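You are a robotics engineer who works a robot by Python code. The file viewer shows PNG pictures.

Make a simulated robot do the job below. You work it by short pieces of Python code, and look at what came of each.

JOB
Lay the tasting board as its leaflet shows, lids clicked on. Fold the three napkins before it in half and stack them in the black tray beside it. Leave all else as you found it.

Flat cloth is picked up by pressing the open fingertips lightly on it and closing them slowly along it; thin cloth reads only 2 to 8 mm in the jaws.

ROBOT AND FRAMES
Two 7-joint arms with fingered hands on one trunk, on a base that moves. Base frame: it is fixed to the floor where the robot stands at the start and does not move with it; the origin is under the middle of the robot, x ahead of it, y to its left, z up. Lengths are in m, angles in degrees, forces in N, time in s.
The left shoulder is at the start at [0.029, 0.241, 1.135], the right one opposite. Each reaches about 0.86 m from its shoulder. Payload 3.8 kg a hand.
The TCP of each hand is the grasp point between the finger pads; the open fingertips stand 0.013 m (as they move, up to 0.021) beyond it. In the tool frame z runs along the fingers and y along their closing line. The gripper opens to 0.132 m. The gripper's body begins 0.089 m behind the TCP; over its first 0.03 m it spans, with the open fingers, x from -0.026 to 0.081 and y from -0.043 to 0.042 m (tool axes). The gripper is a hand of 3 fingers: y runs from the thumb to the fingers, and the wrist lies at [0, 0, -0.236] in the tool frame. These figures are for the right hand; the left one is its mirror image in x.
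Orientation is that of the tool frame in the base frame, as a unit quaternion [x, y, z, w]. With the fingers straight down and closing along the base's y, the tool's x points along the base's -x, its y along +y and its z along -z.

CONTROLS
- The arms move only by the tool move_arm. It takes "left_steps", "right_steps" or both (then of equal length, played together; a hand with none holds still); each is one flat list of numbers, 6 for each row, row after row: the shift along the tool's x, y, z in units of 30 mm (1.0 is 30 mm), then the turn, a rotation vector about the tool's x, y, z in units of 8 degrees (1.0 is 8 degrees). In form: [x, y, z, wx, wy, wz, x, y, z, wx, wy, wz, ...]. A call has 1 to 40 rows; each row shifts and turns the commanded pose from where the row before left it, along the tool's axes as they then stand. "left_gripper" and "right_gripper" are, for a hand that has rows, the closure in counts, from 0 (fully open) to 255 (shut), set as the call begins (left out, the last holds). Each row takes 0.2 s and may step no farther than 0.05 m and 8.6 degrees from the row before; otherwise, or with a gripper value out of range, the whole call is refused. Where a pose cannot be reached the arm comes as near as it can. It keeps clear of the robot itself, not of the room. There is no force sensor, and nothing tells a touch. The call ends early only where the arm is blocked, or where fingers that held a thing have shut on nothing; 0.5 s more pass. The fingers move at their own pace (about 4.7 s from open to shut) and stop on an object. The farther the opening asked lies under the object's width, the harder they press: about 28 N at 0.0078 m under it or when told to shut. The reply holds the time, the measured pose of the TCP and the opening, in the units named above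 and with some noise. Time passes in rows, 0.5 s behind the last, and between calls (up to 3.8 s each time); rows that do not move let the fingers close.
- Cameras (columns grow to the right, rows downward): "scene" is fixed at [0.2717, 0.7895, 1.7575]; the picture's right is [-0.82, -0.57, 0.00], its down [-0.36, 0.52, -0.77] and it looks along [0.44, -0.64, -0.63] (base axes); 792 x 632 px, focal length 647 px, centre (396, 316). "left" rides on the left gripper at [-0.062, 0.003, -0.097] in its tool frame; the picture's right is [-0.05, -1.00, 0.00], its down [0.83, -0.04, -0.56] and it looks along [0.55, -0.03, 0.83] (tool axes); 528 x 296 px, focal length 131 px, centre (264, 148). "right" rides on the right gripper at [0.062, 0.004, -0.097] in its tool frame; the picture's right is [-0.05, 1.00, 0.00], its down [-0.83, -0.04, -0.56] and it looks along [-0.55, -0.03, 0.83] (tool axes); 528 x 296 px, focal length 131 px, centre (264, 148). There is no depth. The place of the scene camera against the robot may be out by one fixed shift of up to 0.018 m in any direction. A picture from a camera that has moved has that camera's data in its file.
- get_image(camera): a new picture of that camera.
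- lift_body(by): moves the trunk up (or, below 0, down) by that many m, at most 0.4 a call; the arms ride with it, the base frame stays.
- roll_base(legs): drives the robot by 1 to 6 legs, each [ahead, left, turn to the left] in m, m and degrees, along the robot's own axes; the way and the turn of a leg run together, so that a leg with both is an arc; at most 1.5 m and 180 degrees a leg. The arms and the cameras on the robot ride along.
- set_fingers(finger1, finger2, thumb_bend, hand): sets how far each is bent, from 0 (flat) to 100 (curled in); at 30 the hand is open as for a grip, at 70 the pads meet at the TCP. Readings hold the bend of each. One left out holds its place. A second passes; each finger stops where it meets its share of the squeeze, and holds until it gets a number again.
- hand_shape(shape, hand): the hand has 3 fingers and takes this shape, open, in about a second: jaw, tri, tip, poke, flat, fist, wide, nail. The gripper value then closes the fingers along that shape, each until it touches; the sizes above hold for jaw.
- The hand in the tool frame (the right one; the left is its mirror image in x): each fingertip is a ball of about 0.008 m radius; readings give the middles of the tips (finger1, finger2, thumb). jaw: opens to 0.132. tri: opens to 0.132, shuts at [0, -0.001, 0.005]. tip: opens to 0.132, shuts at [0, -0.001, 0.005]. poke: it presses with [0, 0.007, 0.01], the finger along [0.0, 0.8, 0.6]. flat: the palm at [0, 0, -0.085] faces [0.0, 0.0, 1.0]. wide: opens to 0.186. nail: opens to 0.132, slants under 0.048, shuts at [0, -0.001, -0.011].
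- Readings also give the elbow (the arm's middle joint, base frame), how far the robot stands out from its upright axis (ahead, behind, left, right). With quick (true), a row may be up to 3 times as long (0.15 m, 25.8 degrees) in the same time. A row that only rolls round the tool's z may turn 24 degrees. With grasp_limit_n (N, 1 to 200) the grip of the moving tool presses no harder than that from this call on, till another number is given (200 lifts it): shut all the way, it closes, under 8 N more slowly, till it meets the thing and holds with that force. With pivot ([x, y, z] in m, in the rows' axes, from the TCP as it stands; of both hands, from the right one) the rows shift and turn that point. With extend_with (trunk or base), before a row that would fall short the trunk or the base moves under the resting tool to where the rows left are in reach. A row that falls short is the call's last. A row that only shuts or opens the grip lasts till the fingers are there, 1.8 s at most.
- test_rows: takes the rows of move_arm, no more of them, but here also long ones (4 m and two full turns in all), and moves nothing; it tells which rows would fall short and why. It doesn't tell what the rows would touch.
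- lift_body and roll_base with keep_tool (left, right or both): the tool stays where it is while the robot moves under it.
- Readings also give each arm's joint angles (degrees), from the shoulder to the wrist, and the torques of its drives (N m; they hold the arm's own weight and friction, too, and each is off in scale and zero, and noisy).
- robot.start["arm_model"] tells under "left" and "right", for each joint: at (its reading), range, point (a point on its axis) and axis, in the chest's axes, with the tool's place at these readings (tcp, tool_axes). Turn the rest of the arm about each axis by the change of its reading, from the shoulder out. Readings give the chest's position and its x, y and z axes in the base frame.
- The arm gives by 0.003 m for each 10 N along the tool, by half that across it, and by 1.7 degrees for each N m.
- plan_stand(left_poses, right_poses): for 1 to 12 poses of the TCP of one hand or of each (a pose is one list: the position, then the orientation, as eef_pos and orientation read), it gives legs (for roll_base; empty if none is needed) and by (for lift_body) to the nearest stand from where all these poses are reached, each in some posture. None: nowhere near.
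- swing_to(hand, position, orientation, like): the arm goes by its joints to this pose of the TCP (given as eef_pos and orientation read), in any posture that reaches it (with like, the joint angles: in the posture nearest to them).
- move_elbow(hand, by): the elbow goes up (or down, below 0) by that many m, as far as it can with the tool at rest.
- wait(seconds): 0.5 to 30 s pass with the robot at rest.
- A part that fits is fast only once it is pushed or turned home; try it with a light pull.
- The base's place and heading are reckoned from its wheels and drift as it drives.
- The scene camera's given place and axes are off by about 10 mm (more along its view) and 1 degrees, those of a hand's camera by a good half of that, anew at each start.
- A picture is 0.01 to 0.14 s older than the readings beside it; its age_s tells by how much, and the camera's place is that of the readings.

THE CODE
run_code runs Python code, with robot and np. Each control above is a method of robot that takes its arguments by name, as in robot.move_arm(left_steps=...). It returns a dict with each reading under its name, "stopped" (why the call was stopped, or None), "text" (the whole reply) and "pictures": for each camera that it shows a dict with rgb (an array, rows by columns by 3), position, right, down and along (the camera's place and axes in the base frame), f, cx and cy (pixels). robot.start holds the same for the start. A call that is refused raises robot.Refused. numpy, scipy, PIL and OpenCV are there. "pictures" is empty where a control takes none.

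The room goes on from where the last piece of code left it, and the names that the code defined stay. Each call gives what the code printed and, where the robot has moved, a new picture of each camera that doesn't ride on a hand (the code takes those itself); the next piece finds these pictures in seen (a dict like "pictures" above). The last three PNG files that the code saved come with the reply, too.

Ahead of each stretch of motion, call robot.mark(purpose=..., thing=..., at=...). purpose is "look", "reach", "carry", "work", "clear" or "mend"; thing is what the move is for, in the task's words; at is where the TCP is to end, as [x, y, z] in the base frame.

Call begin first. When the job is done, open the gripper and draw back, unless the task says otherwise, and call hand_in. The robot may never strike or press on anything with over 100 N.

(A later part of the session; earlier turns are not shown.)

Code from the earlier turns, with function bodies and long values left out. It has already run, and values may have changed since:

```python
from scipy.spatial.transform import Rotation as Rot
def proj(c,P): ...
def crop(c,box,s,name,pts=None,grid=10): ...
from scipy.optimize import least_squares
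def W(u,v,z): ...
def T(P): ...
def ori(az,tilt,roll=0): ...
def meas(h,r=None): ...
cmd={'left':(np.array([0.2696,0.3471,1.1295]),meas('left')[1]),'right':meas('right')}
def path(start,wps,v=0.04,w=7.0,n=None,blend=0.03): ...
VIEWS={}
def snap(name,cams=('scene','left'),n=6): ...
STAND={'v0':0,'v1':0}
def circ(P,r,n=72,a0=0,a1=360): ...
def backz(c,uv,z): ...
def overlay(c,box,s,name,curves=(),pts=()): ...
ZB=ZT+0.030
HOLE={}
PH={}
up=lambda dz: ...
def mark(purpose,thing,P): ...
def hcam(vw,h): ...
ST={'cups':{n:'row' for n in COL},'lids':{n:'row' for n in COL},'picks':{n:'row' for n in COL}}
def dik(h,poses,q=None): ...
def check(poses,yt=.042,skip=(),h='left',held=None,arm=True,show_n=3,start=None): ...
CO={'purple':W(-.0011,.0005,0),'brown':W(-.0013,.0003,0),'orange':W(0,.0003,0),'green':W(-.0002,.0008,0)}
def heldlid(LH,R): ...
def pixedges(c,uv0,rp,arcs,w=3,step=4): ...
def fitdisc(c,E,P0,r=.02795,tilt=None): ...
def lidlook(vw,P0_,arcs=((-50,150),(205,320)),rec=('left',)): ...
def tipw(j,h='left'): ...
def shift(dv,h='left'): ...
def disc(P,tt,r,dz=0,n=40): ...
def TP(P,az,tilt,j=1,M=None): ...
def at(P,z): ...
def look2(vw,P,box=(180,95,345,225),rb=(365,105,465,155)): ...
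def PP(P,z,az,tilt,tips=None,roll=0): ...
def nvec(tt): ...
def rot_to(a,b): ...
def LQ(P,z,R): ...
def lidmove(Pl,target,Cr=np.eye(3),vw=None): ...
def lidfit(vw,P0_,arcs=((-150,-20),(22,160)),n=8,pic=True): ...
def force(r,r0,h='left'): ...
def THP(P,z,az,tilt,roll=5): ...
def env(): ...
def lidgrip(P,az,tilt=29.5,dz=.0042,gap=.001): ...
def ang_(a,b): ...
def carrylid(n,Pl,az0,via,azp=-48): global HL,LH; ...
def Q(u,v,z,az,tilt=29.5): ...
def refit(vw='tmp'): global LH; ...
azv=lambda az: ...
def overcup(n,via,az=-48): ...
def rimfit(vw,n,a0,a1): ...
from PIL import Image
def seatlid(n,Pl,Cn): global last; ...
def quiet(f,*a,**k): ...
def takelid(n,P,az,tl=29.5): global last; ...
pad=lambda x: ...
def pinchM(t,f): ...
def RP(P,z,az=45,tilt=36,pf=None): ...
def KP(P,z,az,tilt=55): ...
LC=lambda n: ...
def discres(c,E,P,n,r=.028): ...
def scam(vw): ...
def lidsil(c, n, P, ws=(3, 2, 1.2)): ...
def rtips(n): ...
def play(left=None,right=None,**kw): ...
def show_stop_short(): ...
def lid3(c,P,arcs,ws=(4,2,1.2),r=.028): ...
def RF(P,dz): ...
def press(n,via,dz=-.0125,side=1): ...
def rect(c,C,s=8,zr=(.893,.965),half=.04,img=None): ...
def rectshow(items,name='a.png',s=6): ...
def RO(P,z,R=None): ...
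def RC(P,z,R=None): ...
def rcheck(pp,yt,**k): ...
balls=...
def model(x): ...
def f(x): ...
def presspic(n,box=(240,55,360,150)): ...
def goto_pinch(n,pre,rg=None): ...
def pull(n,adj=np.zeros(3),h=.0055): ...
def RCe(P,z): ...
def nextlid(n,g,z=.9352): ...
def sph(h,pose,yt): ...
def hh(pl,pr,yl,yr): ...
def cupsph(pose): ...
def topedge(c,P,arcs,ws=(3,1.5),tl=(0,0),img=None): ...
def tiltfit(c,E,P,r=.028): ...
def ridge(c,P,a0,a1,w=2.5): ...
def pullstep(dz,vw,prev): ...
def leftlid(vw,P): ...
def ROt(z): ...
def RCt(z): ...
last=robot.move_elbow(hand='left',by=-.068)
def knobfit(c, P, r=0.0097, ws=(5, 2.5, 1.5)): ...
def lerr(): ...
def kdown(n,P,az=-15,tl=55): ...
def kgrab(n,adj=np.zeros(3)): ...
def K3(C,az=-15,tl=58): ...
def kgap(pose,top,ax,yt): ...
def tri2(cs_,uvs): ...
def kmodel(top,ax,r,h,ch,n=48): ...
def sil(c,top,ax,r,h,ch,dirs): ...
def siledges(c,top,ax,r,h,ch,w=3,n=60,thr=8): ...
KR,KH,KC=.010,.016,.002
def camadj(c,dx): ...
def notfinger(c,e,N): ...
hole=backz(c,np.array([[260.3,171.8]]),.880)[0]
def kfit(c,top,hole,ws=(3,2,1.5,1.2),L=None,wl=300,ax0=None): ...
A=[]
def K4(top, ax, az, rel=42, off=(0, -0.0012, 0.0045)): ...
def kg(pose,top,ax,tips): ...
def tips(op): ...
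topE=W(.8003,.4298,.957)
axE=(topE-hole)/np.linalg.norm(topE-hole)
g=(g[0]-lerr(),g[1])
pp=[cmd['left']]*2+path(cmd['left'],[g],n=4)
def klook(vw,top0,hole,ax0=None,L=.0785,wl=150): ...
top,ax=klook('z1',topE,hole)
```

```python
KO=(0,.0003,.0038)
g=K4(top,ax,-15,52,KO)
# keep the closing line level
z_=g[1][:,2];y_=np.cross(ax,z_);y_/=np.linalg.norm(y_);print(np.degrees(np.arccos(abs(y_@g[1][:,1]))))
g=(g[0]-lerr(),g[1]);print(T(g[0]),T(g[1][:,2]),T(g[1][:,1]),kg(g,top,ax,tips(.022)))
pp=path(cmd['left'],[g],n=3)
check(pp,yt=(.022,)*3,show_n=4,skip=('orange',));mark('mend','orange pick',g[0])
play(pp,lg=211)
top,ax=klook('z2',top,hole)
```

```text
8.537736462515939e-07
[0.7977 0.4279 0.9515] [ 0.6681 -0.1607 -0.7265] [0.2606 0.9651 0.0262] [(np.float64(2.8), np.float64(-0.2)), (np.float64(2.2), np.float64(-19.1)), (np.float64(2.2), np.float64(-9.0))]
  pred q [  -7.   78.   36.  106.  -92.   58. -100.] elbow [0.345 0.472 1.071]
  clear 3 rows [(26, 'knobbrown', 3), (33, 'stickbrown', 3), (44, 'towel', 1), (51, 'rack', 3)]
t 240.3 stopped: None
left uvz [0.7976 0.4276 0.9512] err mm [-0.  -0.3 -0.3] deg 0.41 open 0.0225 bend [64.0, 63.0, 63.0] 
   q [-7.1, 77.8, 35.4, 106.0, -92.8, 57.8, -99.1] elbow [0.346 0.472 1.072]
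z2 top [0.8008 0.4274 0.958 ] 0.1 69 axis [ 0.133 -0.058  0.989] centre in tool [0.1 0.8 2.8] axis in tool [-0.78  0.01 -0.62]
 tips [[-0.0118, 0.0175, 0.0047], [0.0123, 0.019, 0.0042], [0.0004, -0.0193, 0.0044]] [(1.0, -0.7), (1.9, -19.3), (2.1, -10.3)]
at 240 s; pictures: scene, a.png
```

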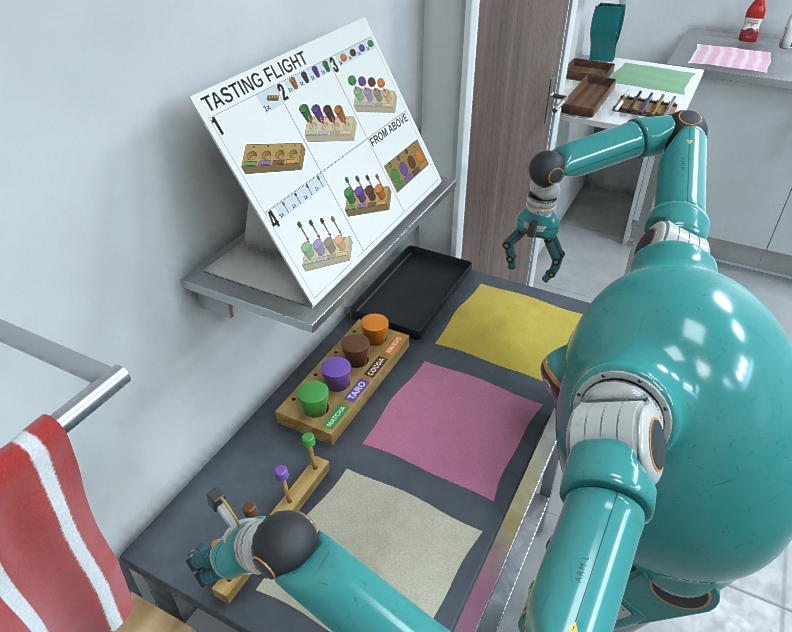

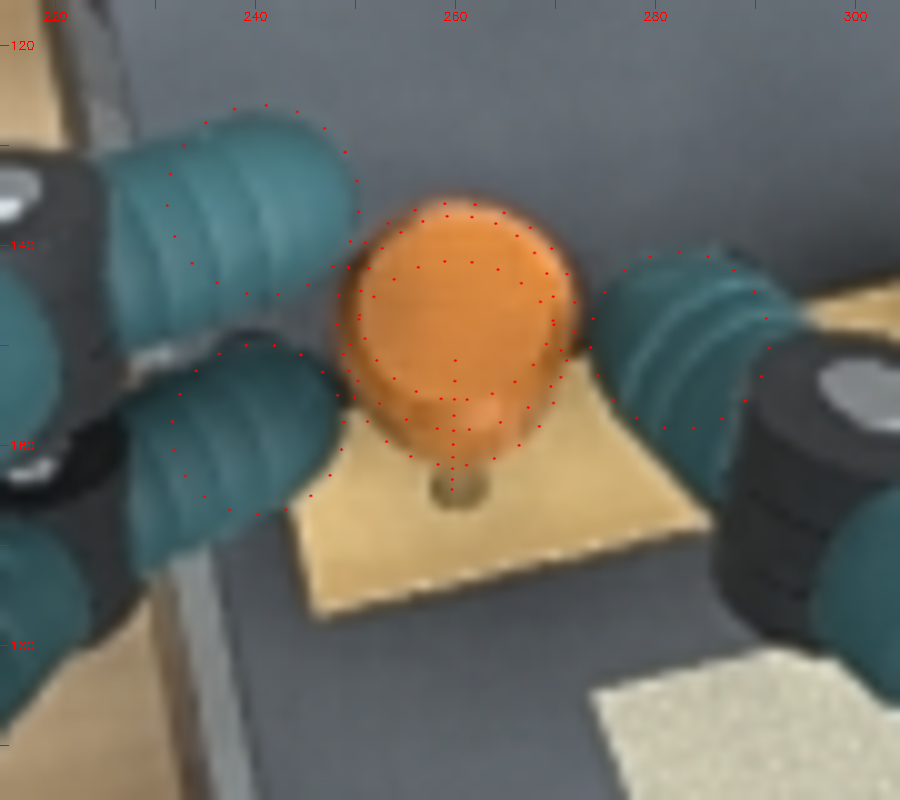

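```python
mark('reach','orange pick',cmd['left'][0])
r=play([cmd['left']]*2,lg=255,grasp_limit_n=5);print(r['text'][:600])
top,ax=klook('z3',top,hole)
```

```text
t 241.5 stopped: None
left uvz [0.7976 0.4276 0.9511] err mm [-0.  -0.3 -0.4] deg 0.42 open 0.016 bend [66.0, 66.0, 65.0] 
   q [-7.0, 77.9, 35.3, 105.9, -92.8, 57.8, -99.0] elbow [0.346 0.472 1.072]
time: 241.5
left_eef_pos: [0.7459, 0.5125, 0.9511]
left_orientation: [0.074, 0.927, -0.015, 0.367]
left_opening: 0.016
left_shape: jaw
left_bend: [66.0, 66.0, 65.0]
left_fingertips: [[-0.0117, 0.0152, 0.0048], [0.0112, 0.0152, 0.0053], [0.0001, -0.0157, 0.0041]]
left_joint angles: [-7.0, 77.9, 35.3, 105.9, -92.8, 57.8, -99.0]
left_joint torques: [2.71, 12.74, 5.51, 0.39, 0.11, -0.95, 0.0]
left_elbow: [0.2918, 0.5068, 1.0719]
right_eef_pos: [0.6819, -0.3524, 0.9558]
right_orientation: [0.744, -0.668, -0.001, -0.002]
right_opening: 0.064
right_shape: jaw
right_bend: [51.0, 51.0, 51.0]
right_fing
z3 top [0.8017 0.4253 0.9502] 0.3 75 axis [ 0.16  -0.095  0.983] centre in tool [ 4.5 -1.   9.1] axis in tool [-0.8  -0.02 -0.6 ]
 tips [[-0.0117, 0.0152, 0.0048], [0.0112, 0.0152, 0.0053], [0.0001, -0.0157, 0.0041]] [(3.2, 6.2), (-0.4, -12.5), (-3.4, -2.1)]
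at 242 s; pictures: scene, a.png
```

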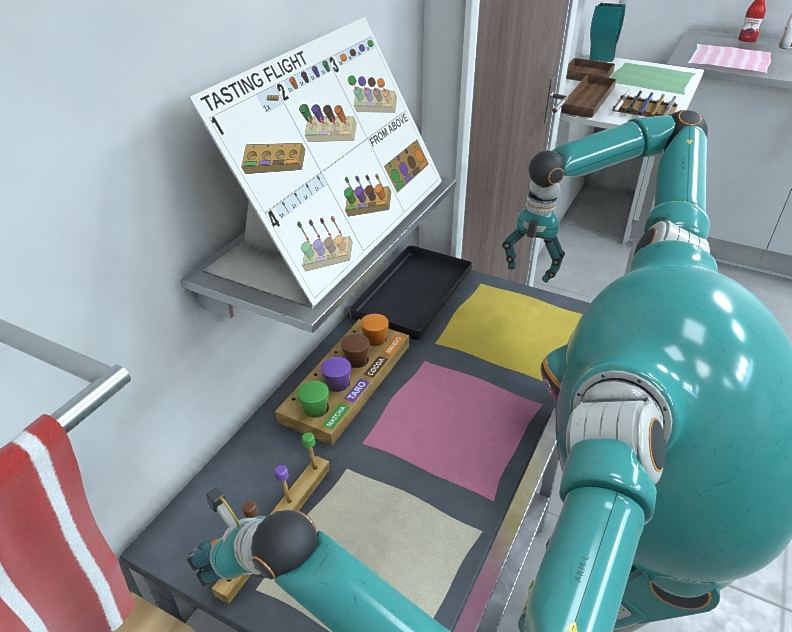

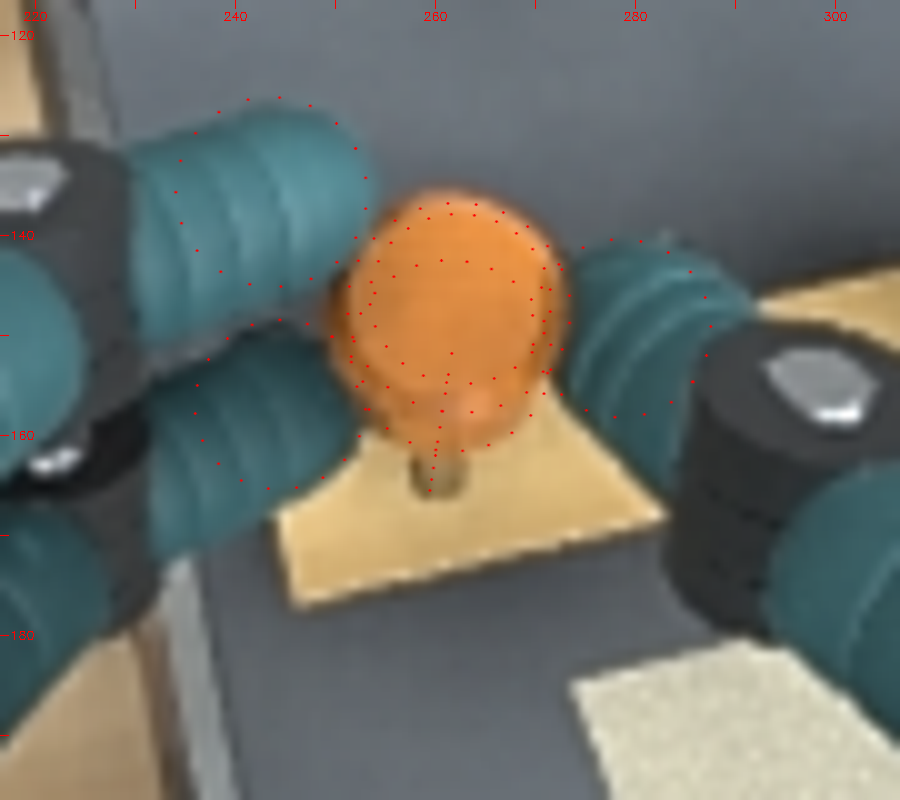

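```python
def klook(vw,top0,hole,ax0=None,L=.0785,wl=150,ws=(1.5,1.2,1),new=True):
    if new: snap(vw,('left',),n=8);STAND[vw]=1
    c=hcam(vw,'left');top,ax,e_,n_=kfit(c,top0,hole,L=L if ax0 is None else None,wl=wl,ax0=ax0,ws=ws);p,R=meas('left')
    print(vw,'top',T(top).round(4),e_,n_,'axis',T(ax).round(3),'centre in tool',(R.T@(top-.009*ax-p)*1000).round(1),'axis in tool',(R.T@ax).round(2))
    print(' tips',last['left_fingertips'],[(float(a),float(b)) for a,b in kg((p,R),top,ax,last['left_fingertips'])])
    uv=proj(c,top-.008*ax);a,b=int(uv[0]),int(uv[1])
    overlay(c,(a-45,b-32,a+45,b+48),10,'a.png',kmodel(top,ax,KR,KH,KC,24)+balls(c,'left')+[np.array([top-t*ax for t in np.linspace(.016,.08,10)])])
    return top,ax
top,ax=klook('z3',W(.8009,.4266,.958),hole,new=False)
p,R=meas('left');kt=R.T@(top-p);ka=R.T@ax
Rl=Rot.align_vectors([up(1.)],[ax])[0].as_matrix()
pv=top-ax*.087   # middle of the stick's buried part
p0,R0=cmd['left'];g=(pv+Rl@(p0-pv)+up(.006),Rl@R0);print(T(pv),T(g[0]))
mark('carry','orange pick',g[0])
play(path(cmd['left'],[g],n=4))
p,R=meas('left');top,ax=klook('z4',p+R@kt,hole,L=.0845)
```

```text
z3 top [0.8004 0.4266 0.9583] 0.12 65 axis [ 0.127 -0.068  0.99 ] centre in tool [-0.   0.1  2.3] axis in tool [-0.78 -0.01 -0.63]
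 tips [[-0.0117, 0.0152, 0.0048], [0.0112, 0.0152, 0.0053], [0.0001, -0.0157, 0.0041]] [(-0.2, -1.6), (-1.1, -19.7), (-2.2, -10.1)]
[0.7894 0.4325 0.8722] [0.7876 0.4333 0.958 ]
t 242.6 stopped: None
left uvz [0.7871 0.4328 0.9578] err mm [-0.5 -0.4 -0.2] deg 0.19 open 0.015 bend [66.0, 66.0, 65.0] 
   q [-8.9, 69.8, 40.4, 107.3, -90.3, 55.0, -105.6] elbow [0.32  0.463 1.037]
z4 top [0.7892 0.4322 0.9641] 0.11 59 axis [-0.013  0.002  1.   ] centre in tool [ 0.6 -0.1  3.5] axis in tool [-0.77 -0.01 -0.64]
 tips [[-0.0122, 0.0141, 0.0047], [0.0112, 0.0152, 0.0053], [0.0001, -0.0157, 0.0041]] [(-0.9, -0.0), (-1.4, -18.4), (-2.3, -8.9)]
at 243 s; pictures: scene, a.png
```

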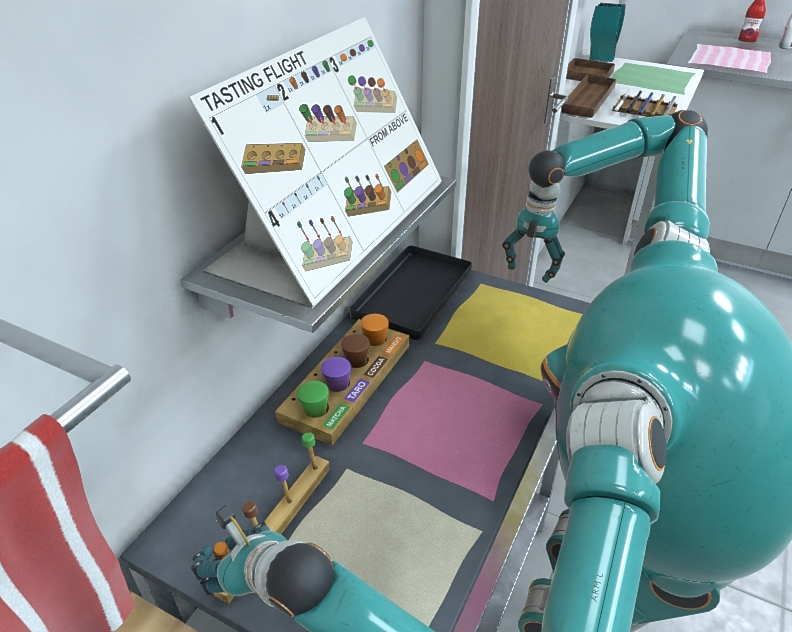

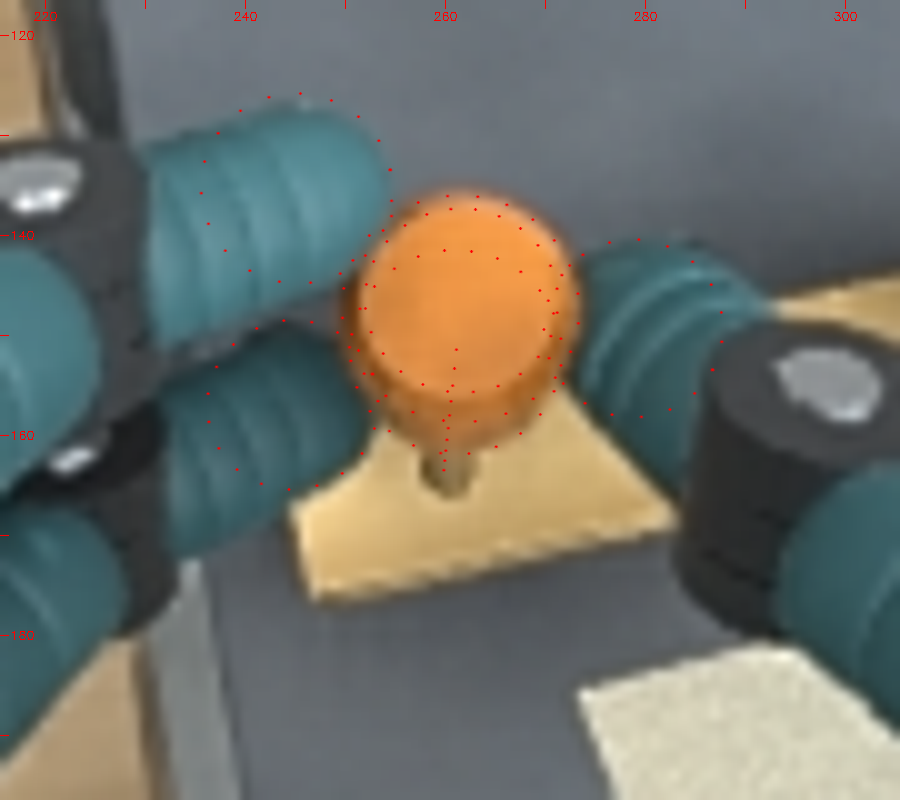

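```python
last=robot.wait(seconds=2.0)
top,ax=klook('z5',top,hole,L=.0845)
A=[crop(VIEWS[v]['left'],(235,120,295,180),8,'b.png') for v in('z3','z4','z5')];Image.fromarray(np.hstack(A)).save('b.png')
```

```text
z5 top [0.7895 0.4322 0.9645] 0.12 61 axis [-0.01   0.002  1.   ] centre in tool [ 0.4 -0.1  3.3] axis in tool [-0.77 -0.01 -0.63]
 tips [[-0.0122, 0.0141, 0.0047], [0.0112, 0.0152, 0.0053], [0.0001, -0.0157, 0.0041]] [(-0.9, -0.3), (-1.3, -18.8), (-2.4, -9.2)]
at 245 s; pictures: scene, a.png, b.png
```

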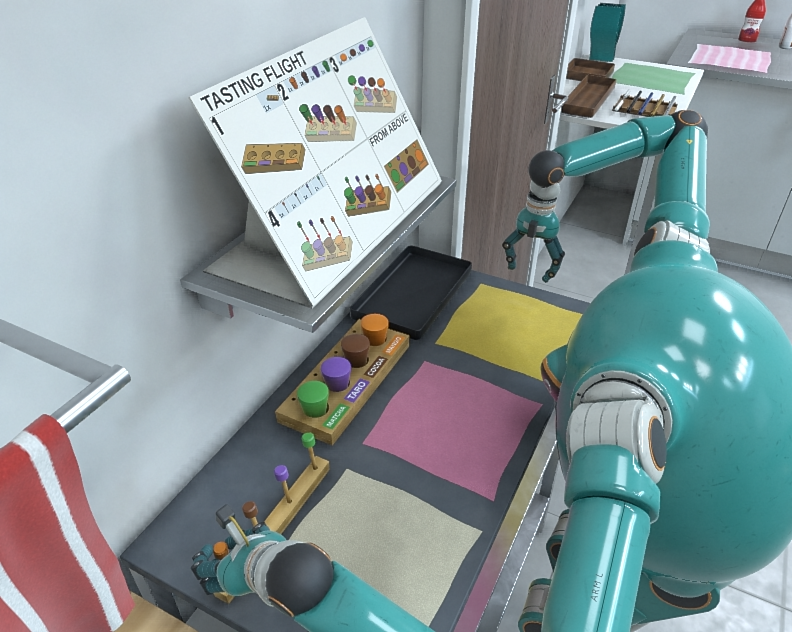

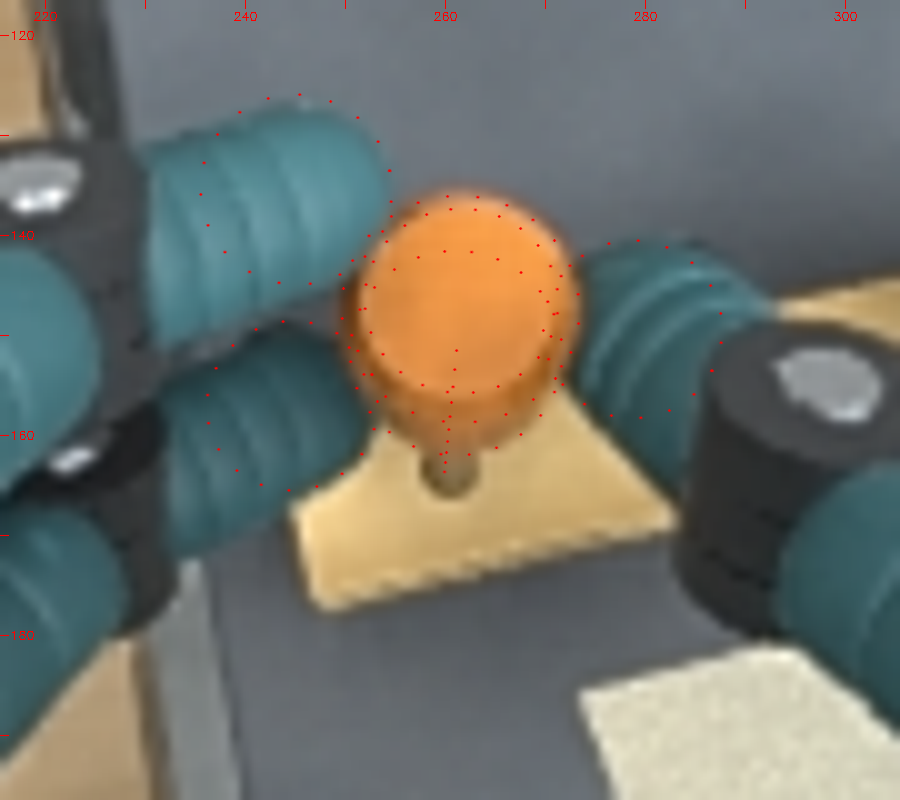

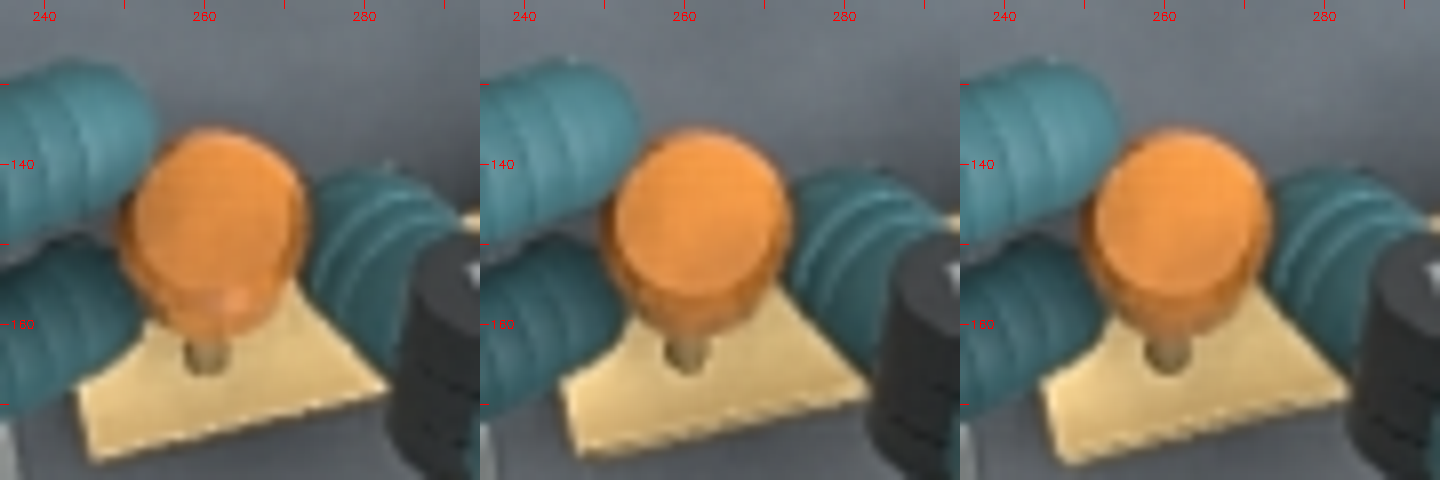

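```python
p,R=meas('left');kt=R.T@(top-p);ka=R.T@ax;LP=.0945
def heldS(kt,ka): return np.array([np.r_[kt-t*ka,.003 if t>.016 else .011] for t in np.linspace(.008,LP-.003,14)])
def PT(tip,az,lean=None):
    # hand pose that puts the stick's tip at 'tip', pick upright
    R=ori(az,52);R=Rot.align_vectors([up(1.)],[R@ka])[0].as_matrix()@R
    return (tip-R@(kt-LP*ka),R)
ST['picks']['orange']='hand'
print({n:T(PH[n]).round(4) for n in PH})
for azE in(-25,-35):
    wp=[shift(up(.03)),PT(W(.875,.36,.915),-15),PT(W(.917,.16,.92),-22),PT(W(.916,-.05,.915),azE+3),PT(at(PH['orange'],ZB+.012),azE)]
    pp=path(cmd['left'],wp,v=.04,blend=.04)
    check(pp,yt=(.016,)*3,held=heldS(kt,ka),skip=('rack',),show_n=6)
    for q,J in dik('left',pp)[::2]:print('   ',q.round(0),T(J[3]).round(3))
    play(pp,test=True)
print(robot.start['arm_model']['left'] if 0 else [j['range'] for j in robot.start['arm_model']['left']['joints']] if 'joints' in robot.start['arm_model']['left'] else '')
```

```text
{'green': array([0.9112, 0.0969, 0.8953]), 'purple': array([0.9112, 0.0232, 0.8955]), 'brown': array([ 0.9112, -0.0505,  0.8954]), 'orange': array([ 0.9111, -0.1244,  0.8955])}
  pred q [  84.   35.  -47.  109. -144.   82.  -37.] elbow [0.683 0.227 1.037]
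  clear 18 rows [(10, 'shelf', 10), (12, 'board', 18), (19, 'brL', 10), (19, 'lidorange', 18), (21, 'cuporange', 18), (22, 'lidbrown', 16)]
    [  -9.   71.   43.  107.  -89.   56. -105.] [0.322 0.464 1.044]
    [ -2.  80.  34. 107. -92.  53. -94.] [0.364 0.473 1.076]
    [ 13.  90.  14. 108. -95.  46. -82.] [0.415 0.472 1.12 ]
    [  35.   91.   -8.  114. -103.   46.  -68.] [0.457 0.464 1.129]
    [  52.   81.  -19.  116. -113.   57.  -61.] [0.512 0.443 1.092]
    [  63.   70.  -27.  118. -123.   66.  -53.] [0.567 0.407 1.067]
    [  71.   59.  -34.  119. -132.   75.  -45.] [0.616 0.358 1.05 ]
    [  78.   47.  -41.  116. -139.   81.  -40.] [0.657 0.297 1.041]
    [  83.   38.  -46.  111. -144.   82.  -37.] [0.68  0.241 1.038]
18 rows: every row is in reach
left fingertips at the last pose, as now bent (base frame): [[0.933, -0.013, 1.001], [0.919, -0.007, 0.983], [0.916, -0.039, 0.993]]
  pred q [  82.   39.  -45.  108. -137.   74.  -48.] elbow [0.677 0.248 1.037]
  clear 18 rows [(10, 'shelf', 10), (12, 'board', 18), (19, 'brL', 10), (19, 'lidorange', 18), (21, 'cuporange', 18), (22, 'lidbrown', 16)]
    [  -9.   71.   43.  107.  -89.   56. -105.] [0.322 0.464 1.044]
    [ -2.  80.  34. 107. -92.  53. -94.] [0.364 0.473 1.076]
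    [ 13.  90.  14. 108. -95.  46. -82.] [0.415 0.472 1.12 ]
    [  35.   91.   -8.  114. -103.   46.  -69.] [0.457 0.464 1.129]
    [  52.   81.  -19.  116. -113.   57.  -61.] [0.512 0.443 1.092]
    [  62.   71.  -27.  118. -121.   64.  -56.] [0.564 0.409 1.068]
    [  70.   61.  -33.  117. -127.   70.  -53.] [0.609 0.367 1.052]
    [  77.   51.  -39.  114. -131.   73.  -50.] [0.647 0.315 1.043]
    [  81.   41.  -44.  110. -136.   74.  -49.] [0.672 0.262 1.037]
18 rows: every row is in reach
left fingertips at the last pose, as now bent (base frame): [[0.935, -0.015, 1.001], [0.922, -0.007, 0.983], [0.913, -0.038, 0.993]]
at 245 s; pictures: scene
```

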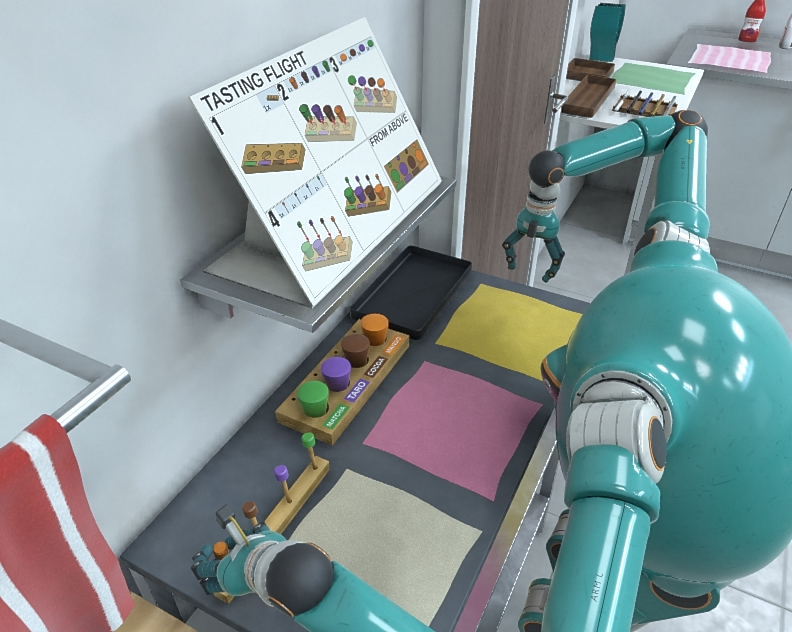

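```python
lift=[shift(up(z)) for z in(.005,.012,.021)]
wp=[shift(up(.034)),PT(W(.875,.36,.912),-15),PT(W(.915,.20,.912),-22)]
pp=lift+path(lift[-1],wp,v=.036,blend=.04)
check(pp,yt=(.016,)*3,held=heldS(kt,ka),skip=('rack',),show_n=6)
mark('carry','orange pick',PT(at(PH['orange'],ZB-.015),-32)[0])
r=play(pp);print(r['left_fingertips'])
snap('z6',('scene','left'),n=8);STAND['z6']=1
def showpick(vw):
    p,R=meas('left');tp=p+R@kt;a_=R@ka;c=hcam(vw,'left');s=scam(vw);cur=kmodel(tp,a_,KR,KH,KC,16)+[np.array([tp-t*a_ for t in np.linspace(.016,LP,6)])]
    A=overlay(c,(230,120,300,190),10,'a.png',cur);uv=proj(s,tp-.05*a_);a,b=int(uv[0]),int(uv[1])
    B=overlay(s,(a-35,b-35,a+35,b+35),10,'a.png',cur);Image.fromarray(np.hstack([A,B])).save('a.png')
showpick('z6')
```

```text
pred q [  50.   81.  -18.  114. -111.   55.  -65.] elbow [0.508 0.444 1.088]
  clear 13 rows [(26, 'brL', 13), (31, 'shelf', 13), (39, 'knobbrown', 6), (42, 'wall', 13), (43, 'stickbrown', 6), (45, 'towel', 1)]
t 247.6 stopped: None
left uvz [0.9134 0.2009 0.9995] err mm [ 0.4 -0.1 -0.4] deg 0.30 open 0.015 bend [66.0, 66.0, 65.0] 
   q [49.8, 79.3, -17.2, 114.0, -112.0, 56.1, -66.0] elbow [0.51  0.443 1.082]
[[-0.0122, 0.0141, 0.0047], [0.0112, 0.0152, 0.0053], [0.0001, -0.0157, 0.0041]]
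at 248 s; pictures: scene, a.png
```

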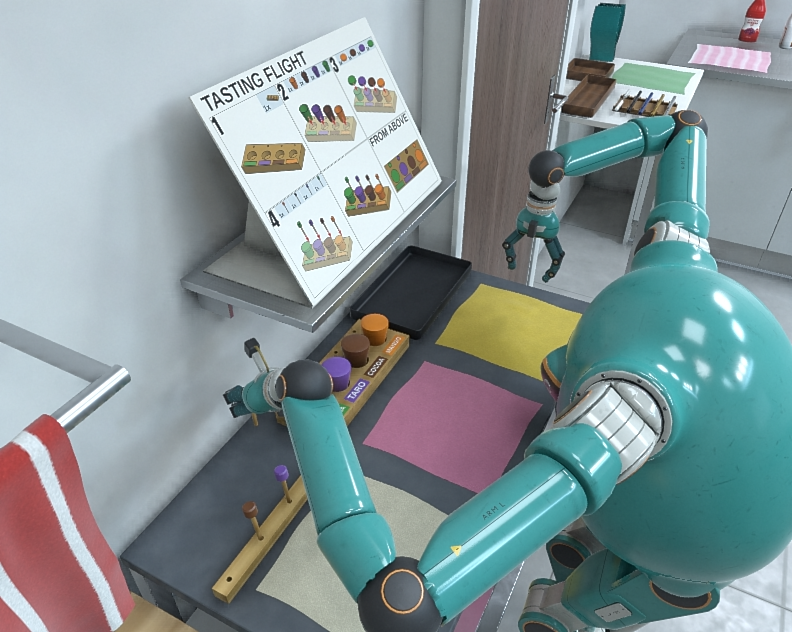

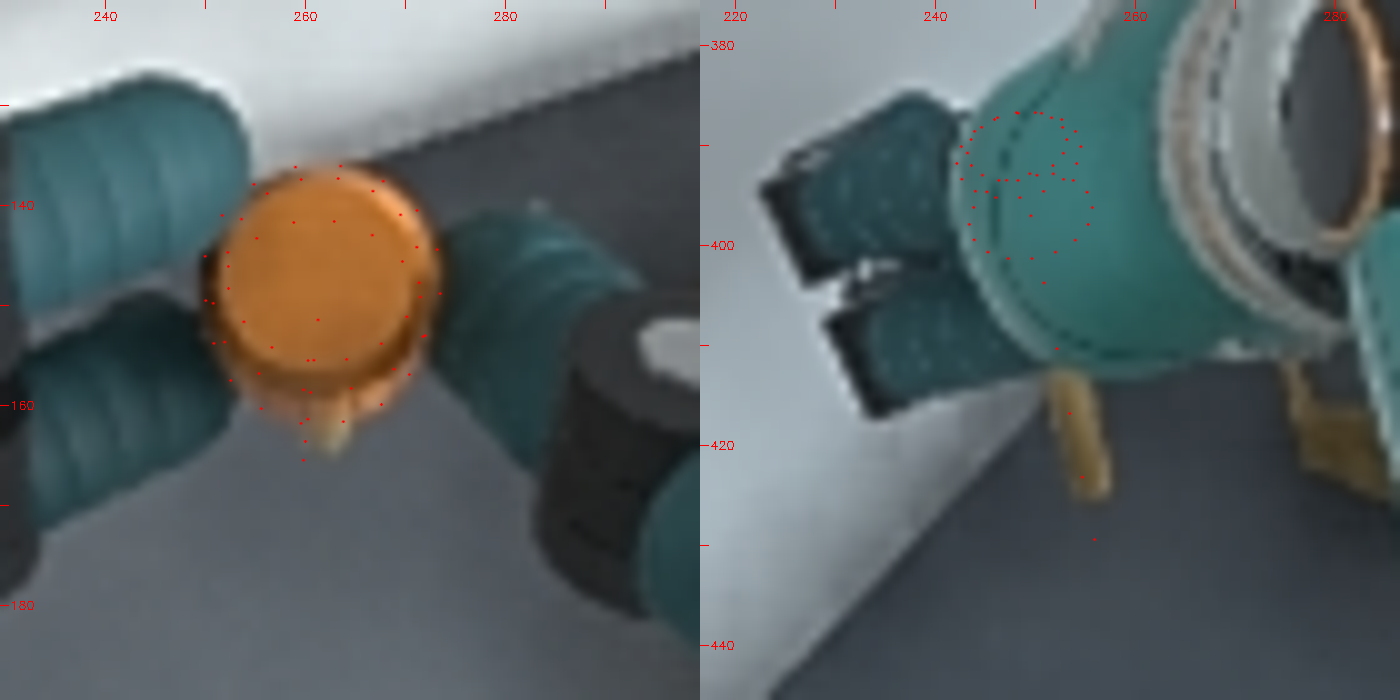

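```python
c=hcam('z6','left');s=scam('z6');p,R=meas('left');tp=p+R@kt
X,e=tri2([c,s],[np.array([262.7,163.6]),np.array([255.7,424.3])]);print(T(X).round(4),e,'len',np.linalg.norm(X-tp),'dir',T((tp-X)/np.linalg.norm(tp-X)).round(3))
for L in(.08,.085,.09,.0945):
    d=c['along']+c['right']*(262.7-264)/c['f']+c['down']*(163.6-148)/c['f'];d/=np.linalg.norm(d);o=c['position']-tp;t=-o@d+np.sqrt((o@d)**2-o@o+L*L);X=c['position']+t*d
    print(L,T(X).round(4),proj(s,X).round(1),T((tp-X)/L).round(3))
A=crop(c,(245,145,280,175),20,'a.png');B=crop(s,(240,405,275,435),20,'a.png');Image.fromarray(np.hstack([A,B])).save('a.png')
overlay(c,(200,0,528,200),4,'b.png',[circ(PH[n],.00375,12) for n in PH]+[circ(at(HOLE[n]+CO[n],.938),.028,24) for n in PH])
```

```text
[0.9157 0.1967 0.9211] [array([-0.6, -0.3]), array([ 0.6, -0.1])] len 0.08513659860418206 dir [-0.003  0.037  0.999]
0.08 [0.9142 0.1966 0.9262] [256.6 422.4] [0.016 0.041 0.999]
0.085 [0.915  0.1961 0.9212] [256.8 424.1] [0.006 0.044 0.999]
0.09 [0.9158 0.1957 0.9162] [257.  425.7] [-0.004  0.047  0.999]
0.0945 [0.9165 0.1952 0.9117] [257.1 427.2] [-0.011  0.049  0.999]
at 248 s; pictures: a.png, b.png
```

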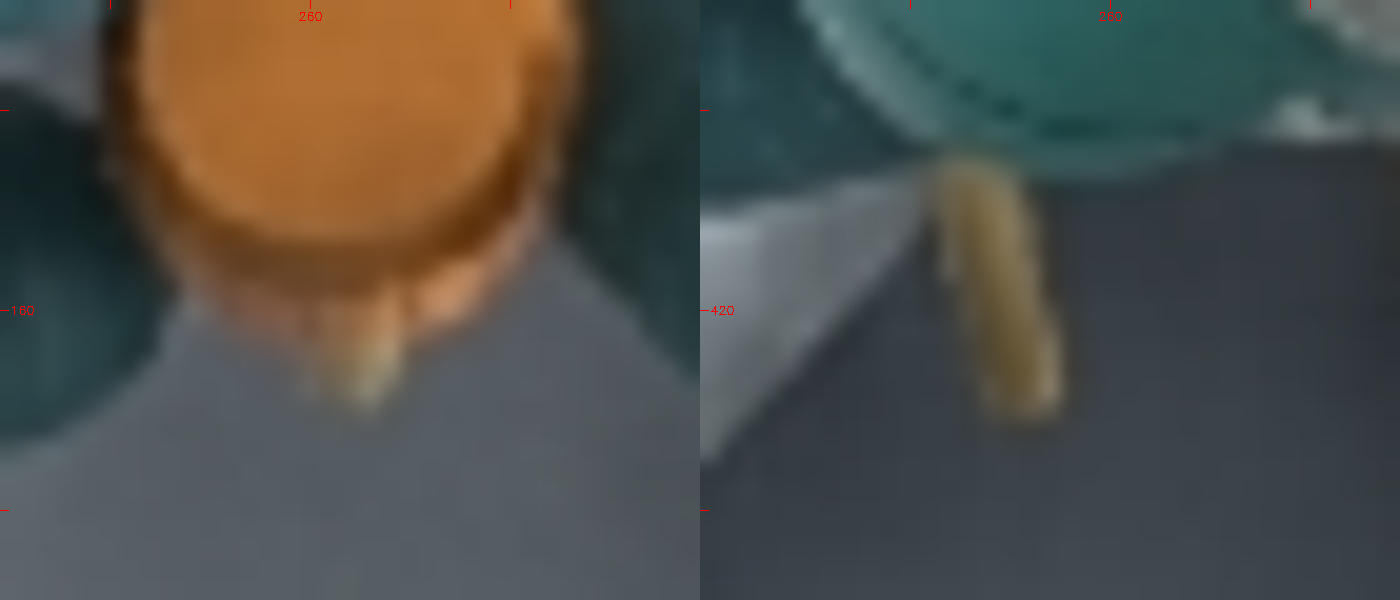

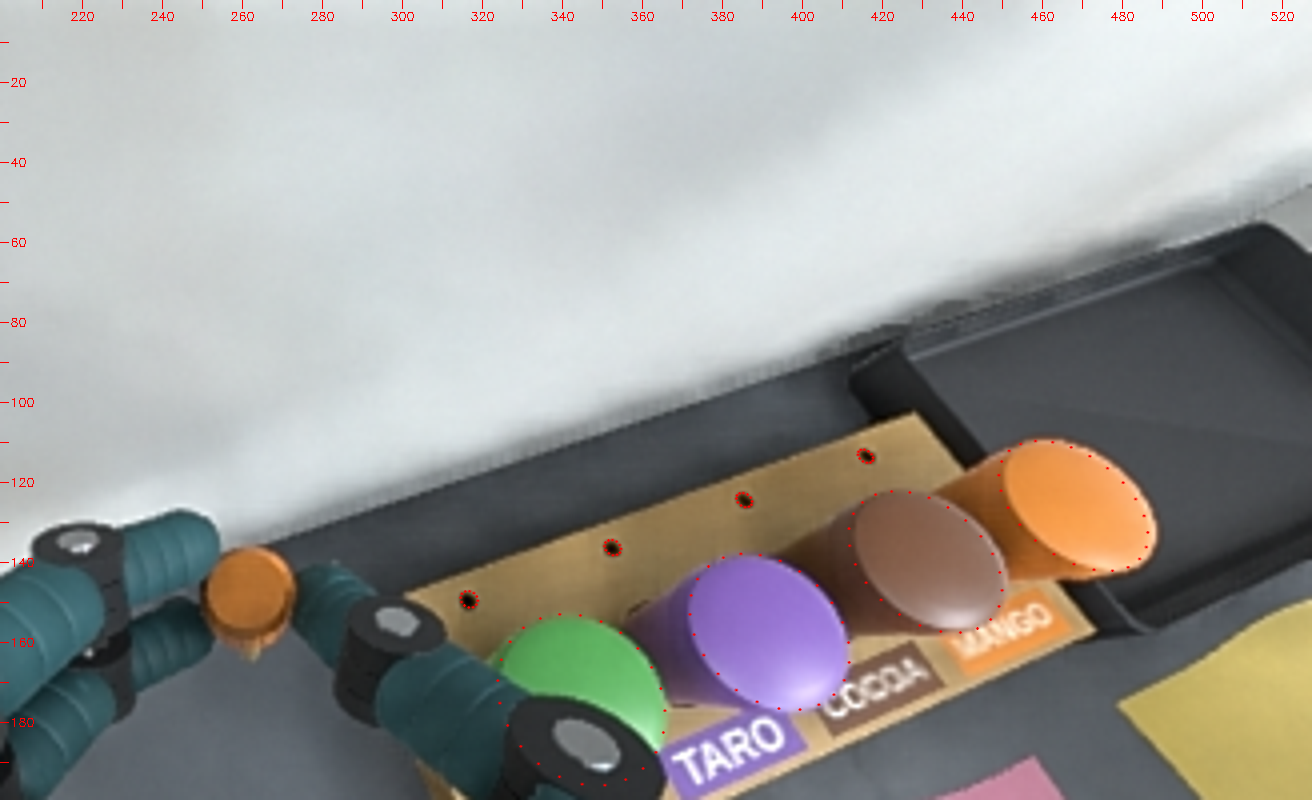

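```python
LP=.09
def tipfrom(c,uv,tp,L=LP):
    d=c['along']+c['right']*(uv[0]-264)/c['f']+c['down']*(uv[1]-148)/c['f'];d/=np.linalg.norm(d);o=c['position']-tp;t=-o@d+np.sqrt((o@d)**2-o@o+L*L);return c['position']+t*d
X=tipfrom(c,(262.4,163.4),tp);ka=R.T@(tp-X)/LP;print(ka)
azE=-32
g=PT(at(PH['orange'],ZB+.009)+.005*azv(azE),azE)
pp=path(cmd['left'],[PT(W(.917,-.03,.912),azE+2),g],v=.04,blend=.04)
check(pp,yt=(.016,)*3,held=heldS(kt,ka),show_n=6)
r=play(pp);print(r['left_fingertips'])
snap('z7',('scene','left'),n=10);STAND['z7']=1
showpick('z7')
c=hcam('z7','left');overlay(c,(235,140,290,185),18,'b.png',[circ(PH['orange'],.00375,12)])
```

```text
[-0.7553  0.0344 -0.6545]
  pred q [  83.   36.  -46.  107. -140.   78.  -47.] elbow [0.681 0.232 1.034]
  clear 10 rows [(9, 'board', 10), (16, 'shelf', 6), (22, 'lidgreen', 4), (23, 'brL', 2), (23, 'lidbrown', 8), (23, 'lidorange', 10)]
t 249.9 stopped: None
left uvz [ 0.9145 -0.1253  0.9875] err mm [ 1.   0.1 -0.4] deg 0.31 open 0.0127 bend [66.0, 66.0, 66.0] 
   q [83.4, 36.1, -46.0, 106.5, -140.0, 78.4, -46.8] elbow [0.681 0.232 1.036]
[[-0.012, 0.0138, 0.0055], [0.0112, 0.0152, 0.0053], [0.0001, -0.0157, 0.0041]]
at 250 s; pictures: scene, a.png, b.png
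```

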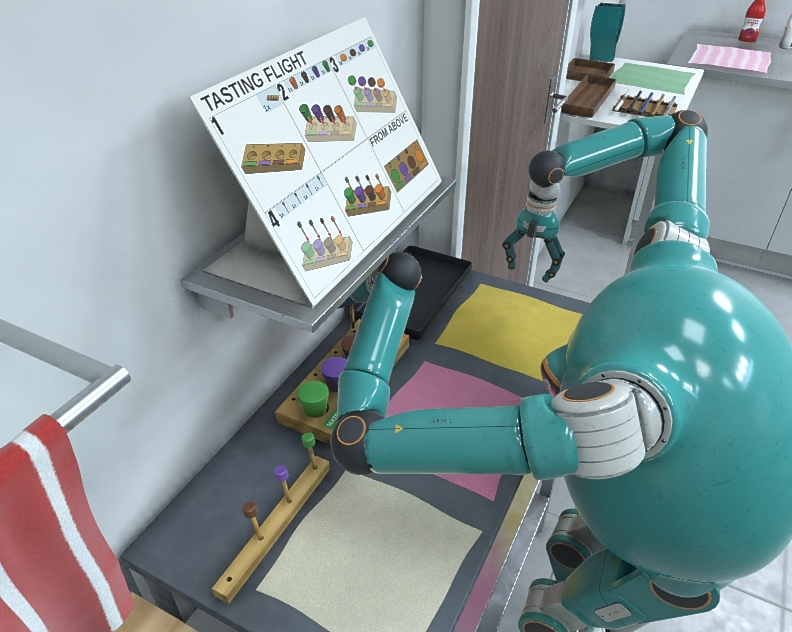

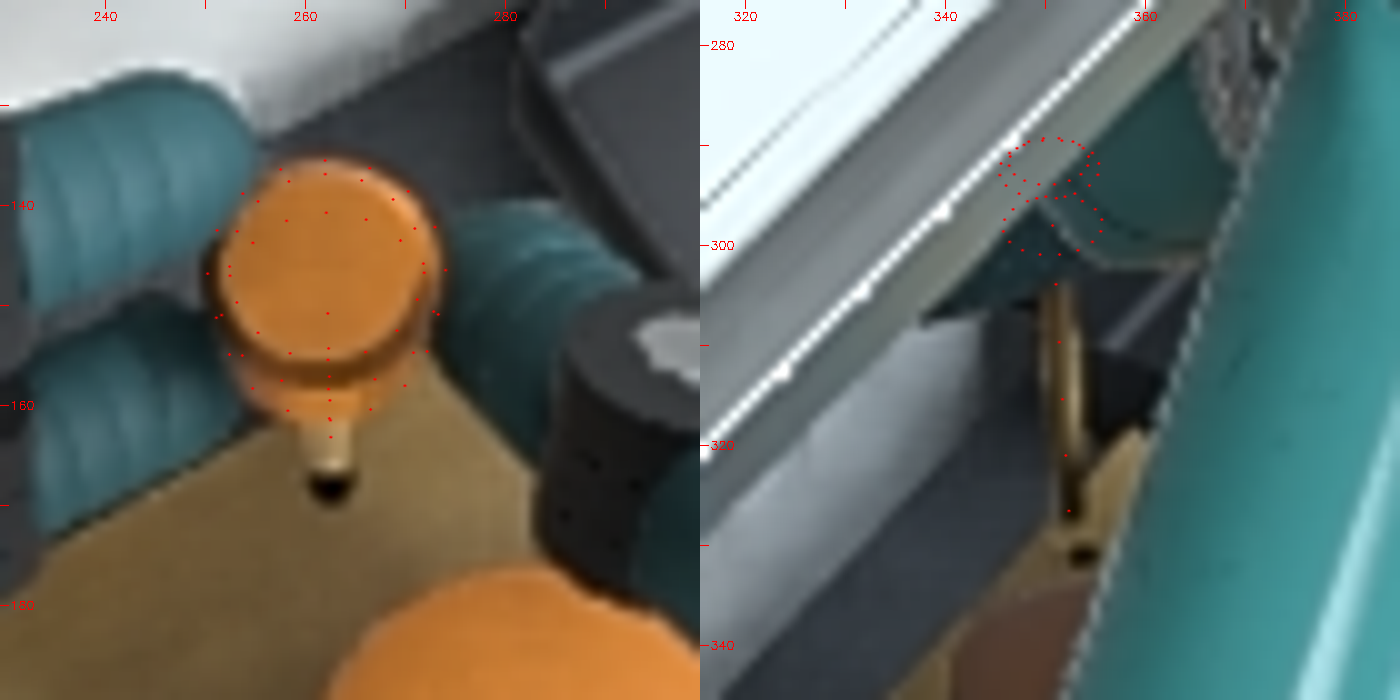

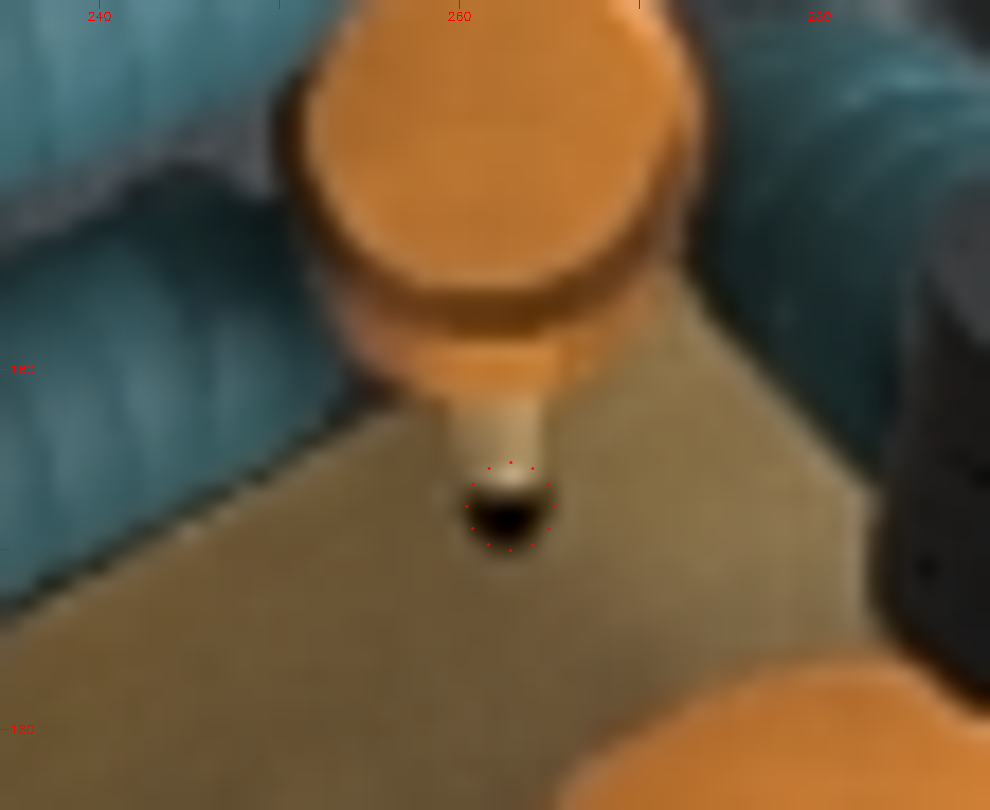

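```python
s=scam('z7');H=PH['orange']
crop(s,(343,315,365,337),36,'a.png',grid=2)
def reloff(c,s,H,dc,ds):
    f=lambda d:np.r_[proj(c,H+d)-proj(c,H)-dc,proj(s,H+d)-proj(s,H)-ds]
    s_=least_squares(f,np.zeros(3),x_scale=.001);return s_.x,s_.fun.round(2)
d,e=reloff(c,s,H,np.array([262.4-262.7,164.7-167.8]),np.array([352.5-353.7,326.6-331.2]));print(T(d)*1000,e)
p,R=meas('left');tp=p+R@kt;X=tipfrom(c,(262.4,164.7),tp);Hh=backz(c,np.array([[262.7,167.8]]),ZB)[0];print(T(X-Hh)*1000,T((tp-X)/LP),proj(s,H))
```

```text
[ 3.0837 -1.2515 10.3217] [-0.01 -0.01  0.02  0.  ]
[ 3.2832 -1.3898  8.6341] [ 0.0239 -0.0166  0.9996] [354.0339 331.0652]
at 250 s; pictures: a.png
```

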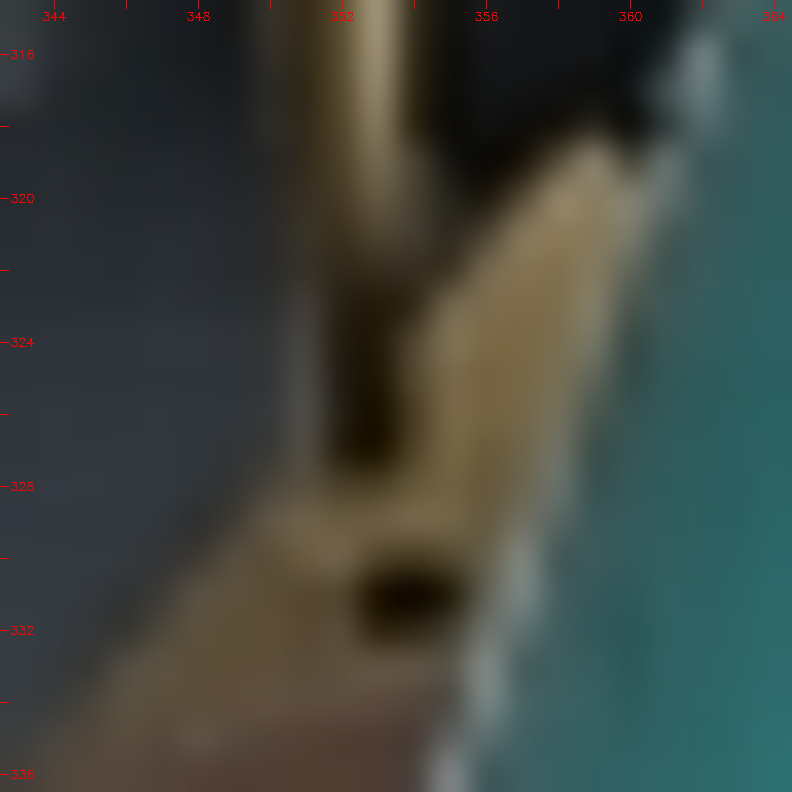

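```python
def aim(X,tp,target):
    # move so that the tip X goes to target and the pick stands upright
    Rl=Rot.align_vectors([up(1.)],[(tp-X)/np.linalg.norm(tp-X)])[0].as_matrix();p0,R0=cmd['left'];return (target+Rl@(p0-X),Rl@R0)
ka=R.T@(tp-X)/LP
g=aim(X,tp,Hh+up(.0015));play(path(cmd['left'],[g],n=3))
snap('z8',('scene','left'),n=10);STAND['z8']=1
def both(vw,H):
    c=hcam(vw,'left');s=scam(vw);a,b=proj(c,H).round().astype(int);A=overlay(c,(a-14,b-16,a+14,b+12),24,'a.png',[circ(H,.00375,12)]);a,b=proj(s,H).round().astype(int);B=overlay(s,(a-14,b-18,a+14,b+10),24,'a.png',[circ(H,.00375,12)]);Image.fromarray(np.hstack([A,B])).save('a.png');print(proj(c,H).round(1),proj(s,H).round(1))
both('z8',H)
```

```text
t 250.8 stopped: None
left uvz [ 0.9087 -0.1228  0.9799] err mm [ 0.6 -0.1 -0.8] deg 0.23 open 0.0127 bend [66.0, 66.0, 66.0] 
   q [81.0, 37.0, -46.2, 109.1, -142.4, 76.7, -45.8] elbow [0.676 0.24  1.026]
[262.2 164.6] [354.  331.1]
at 251 s; pictures: scene, a.png
```

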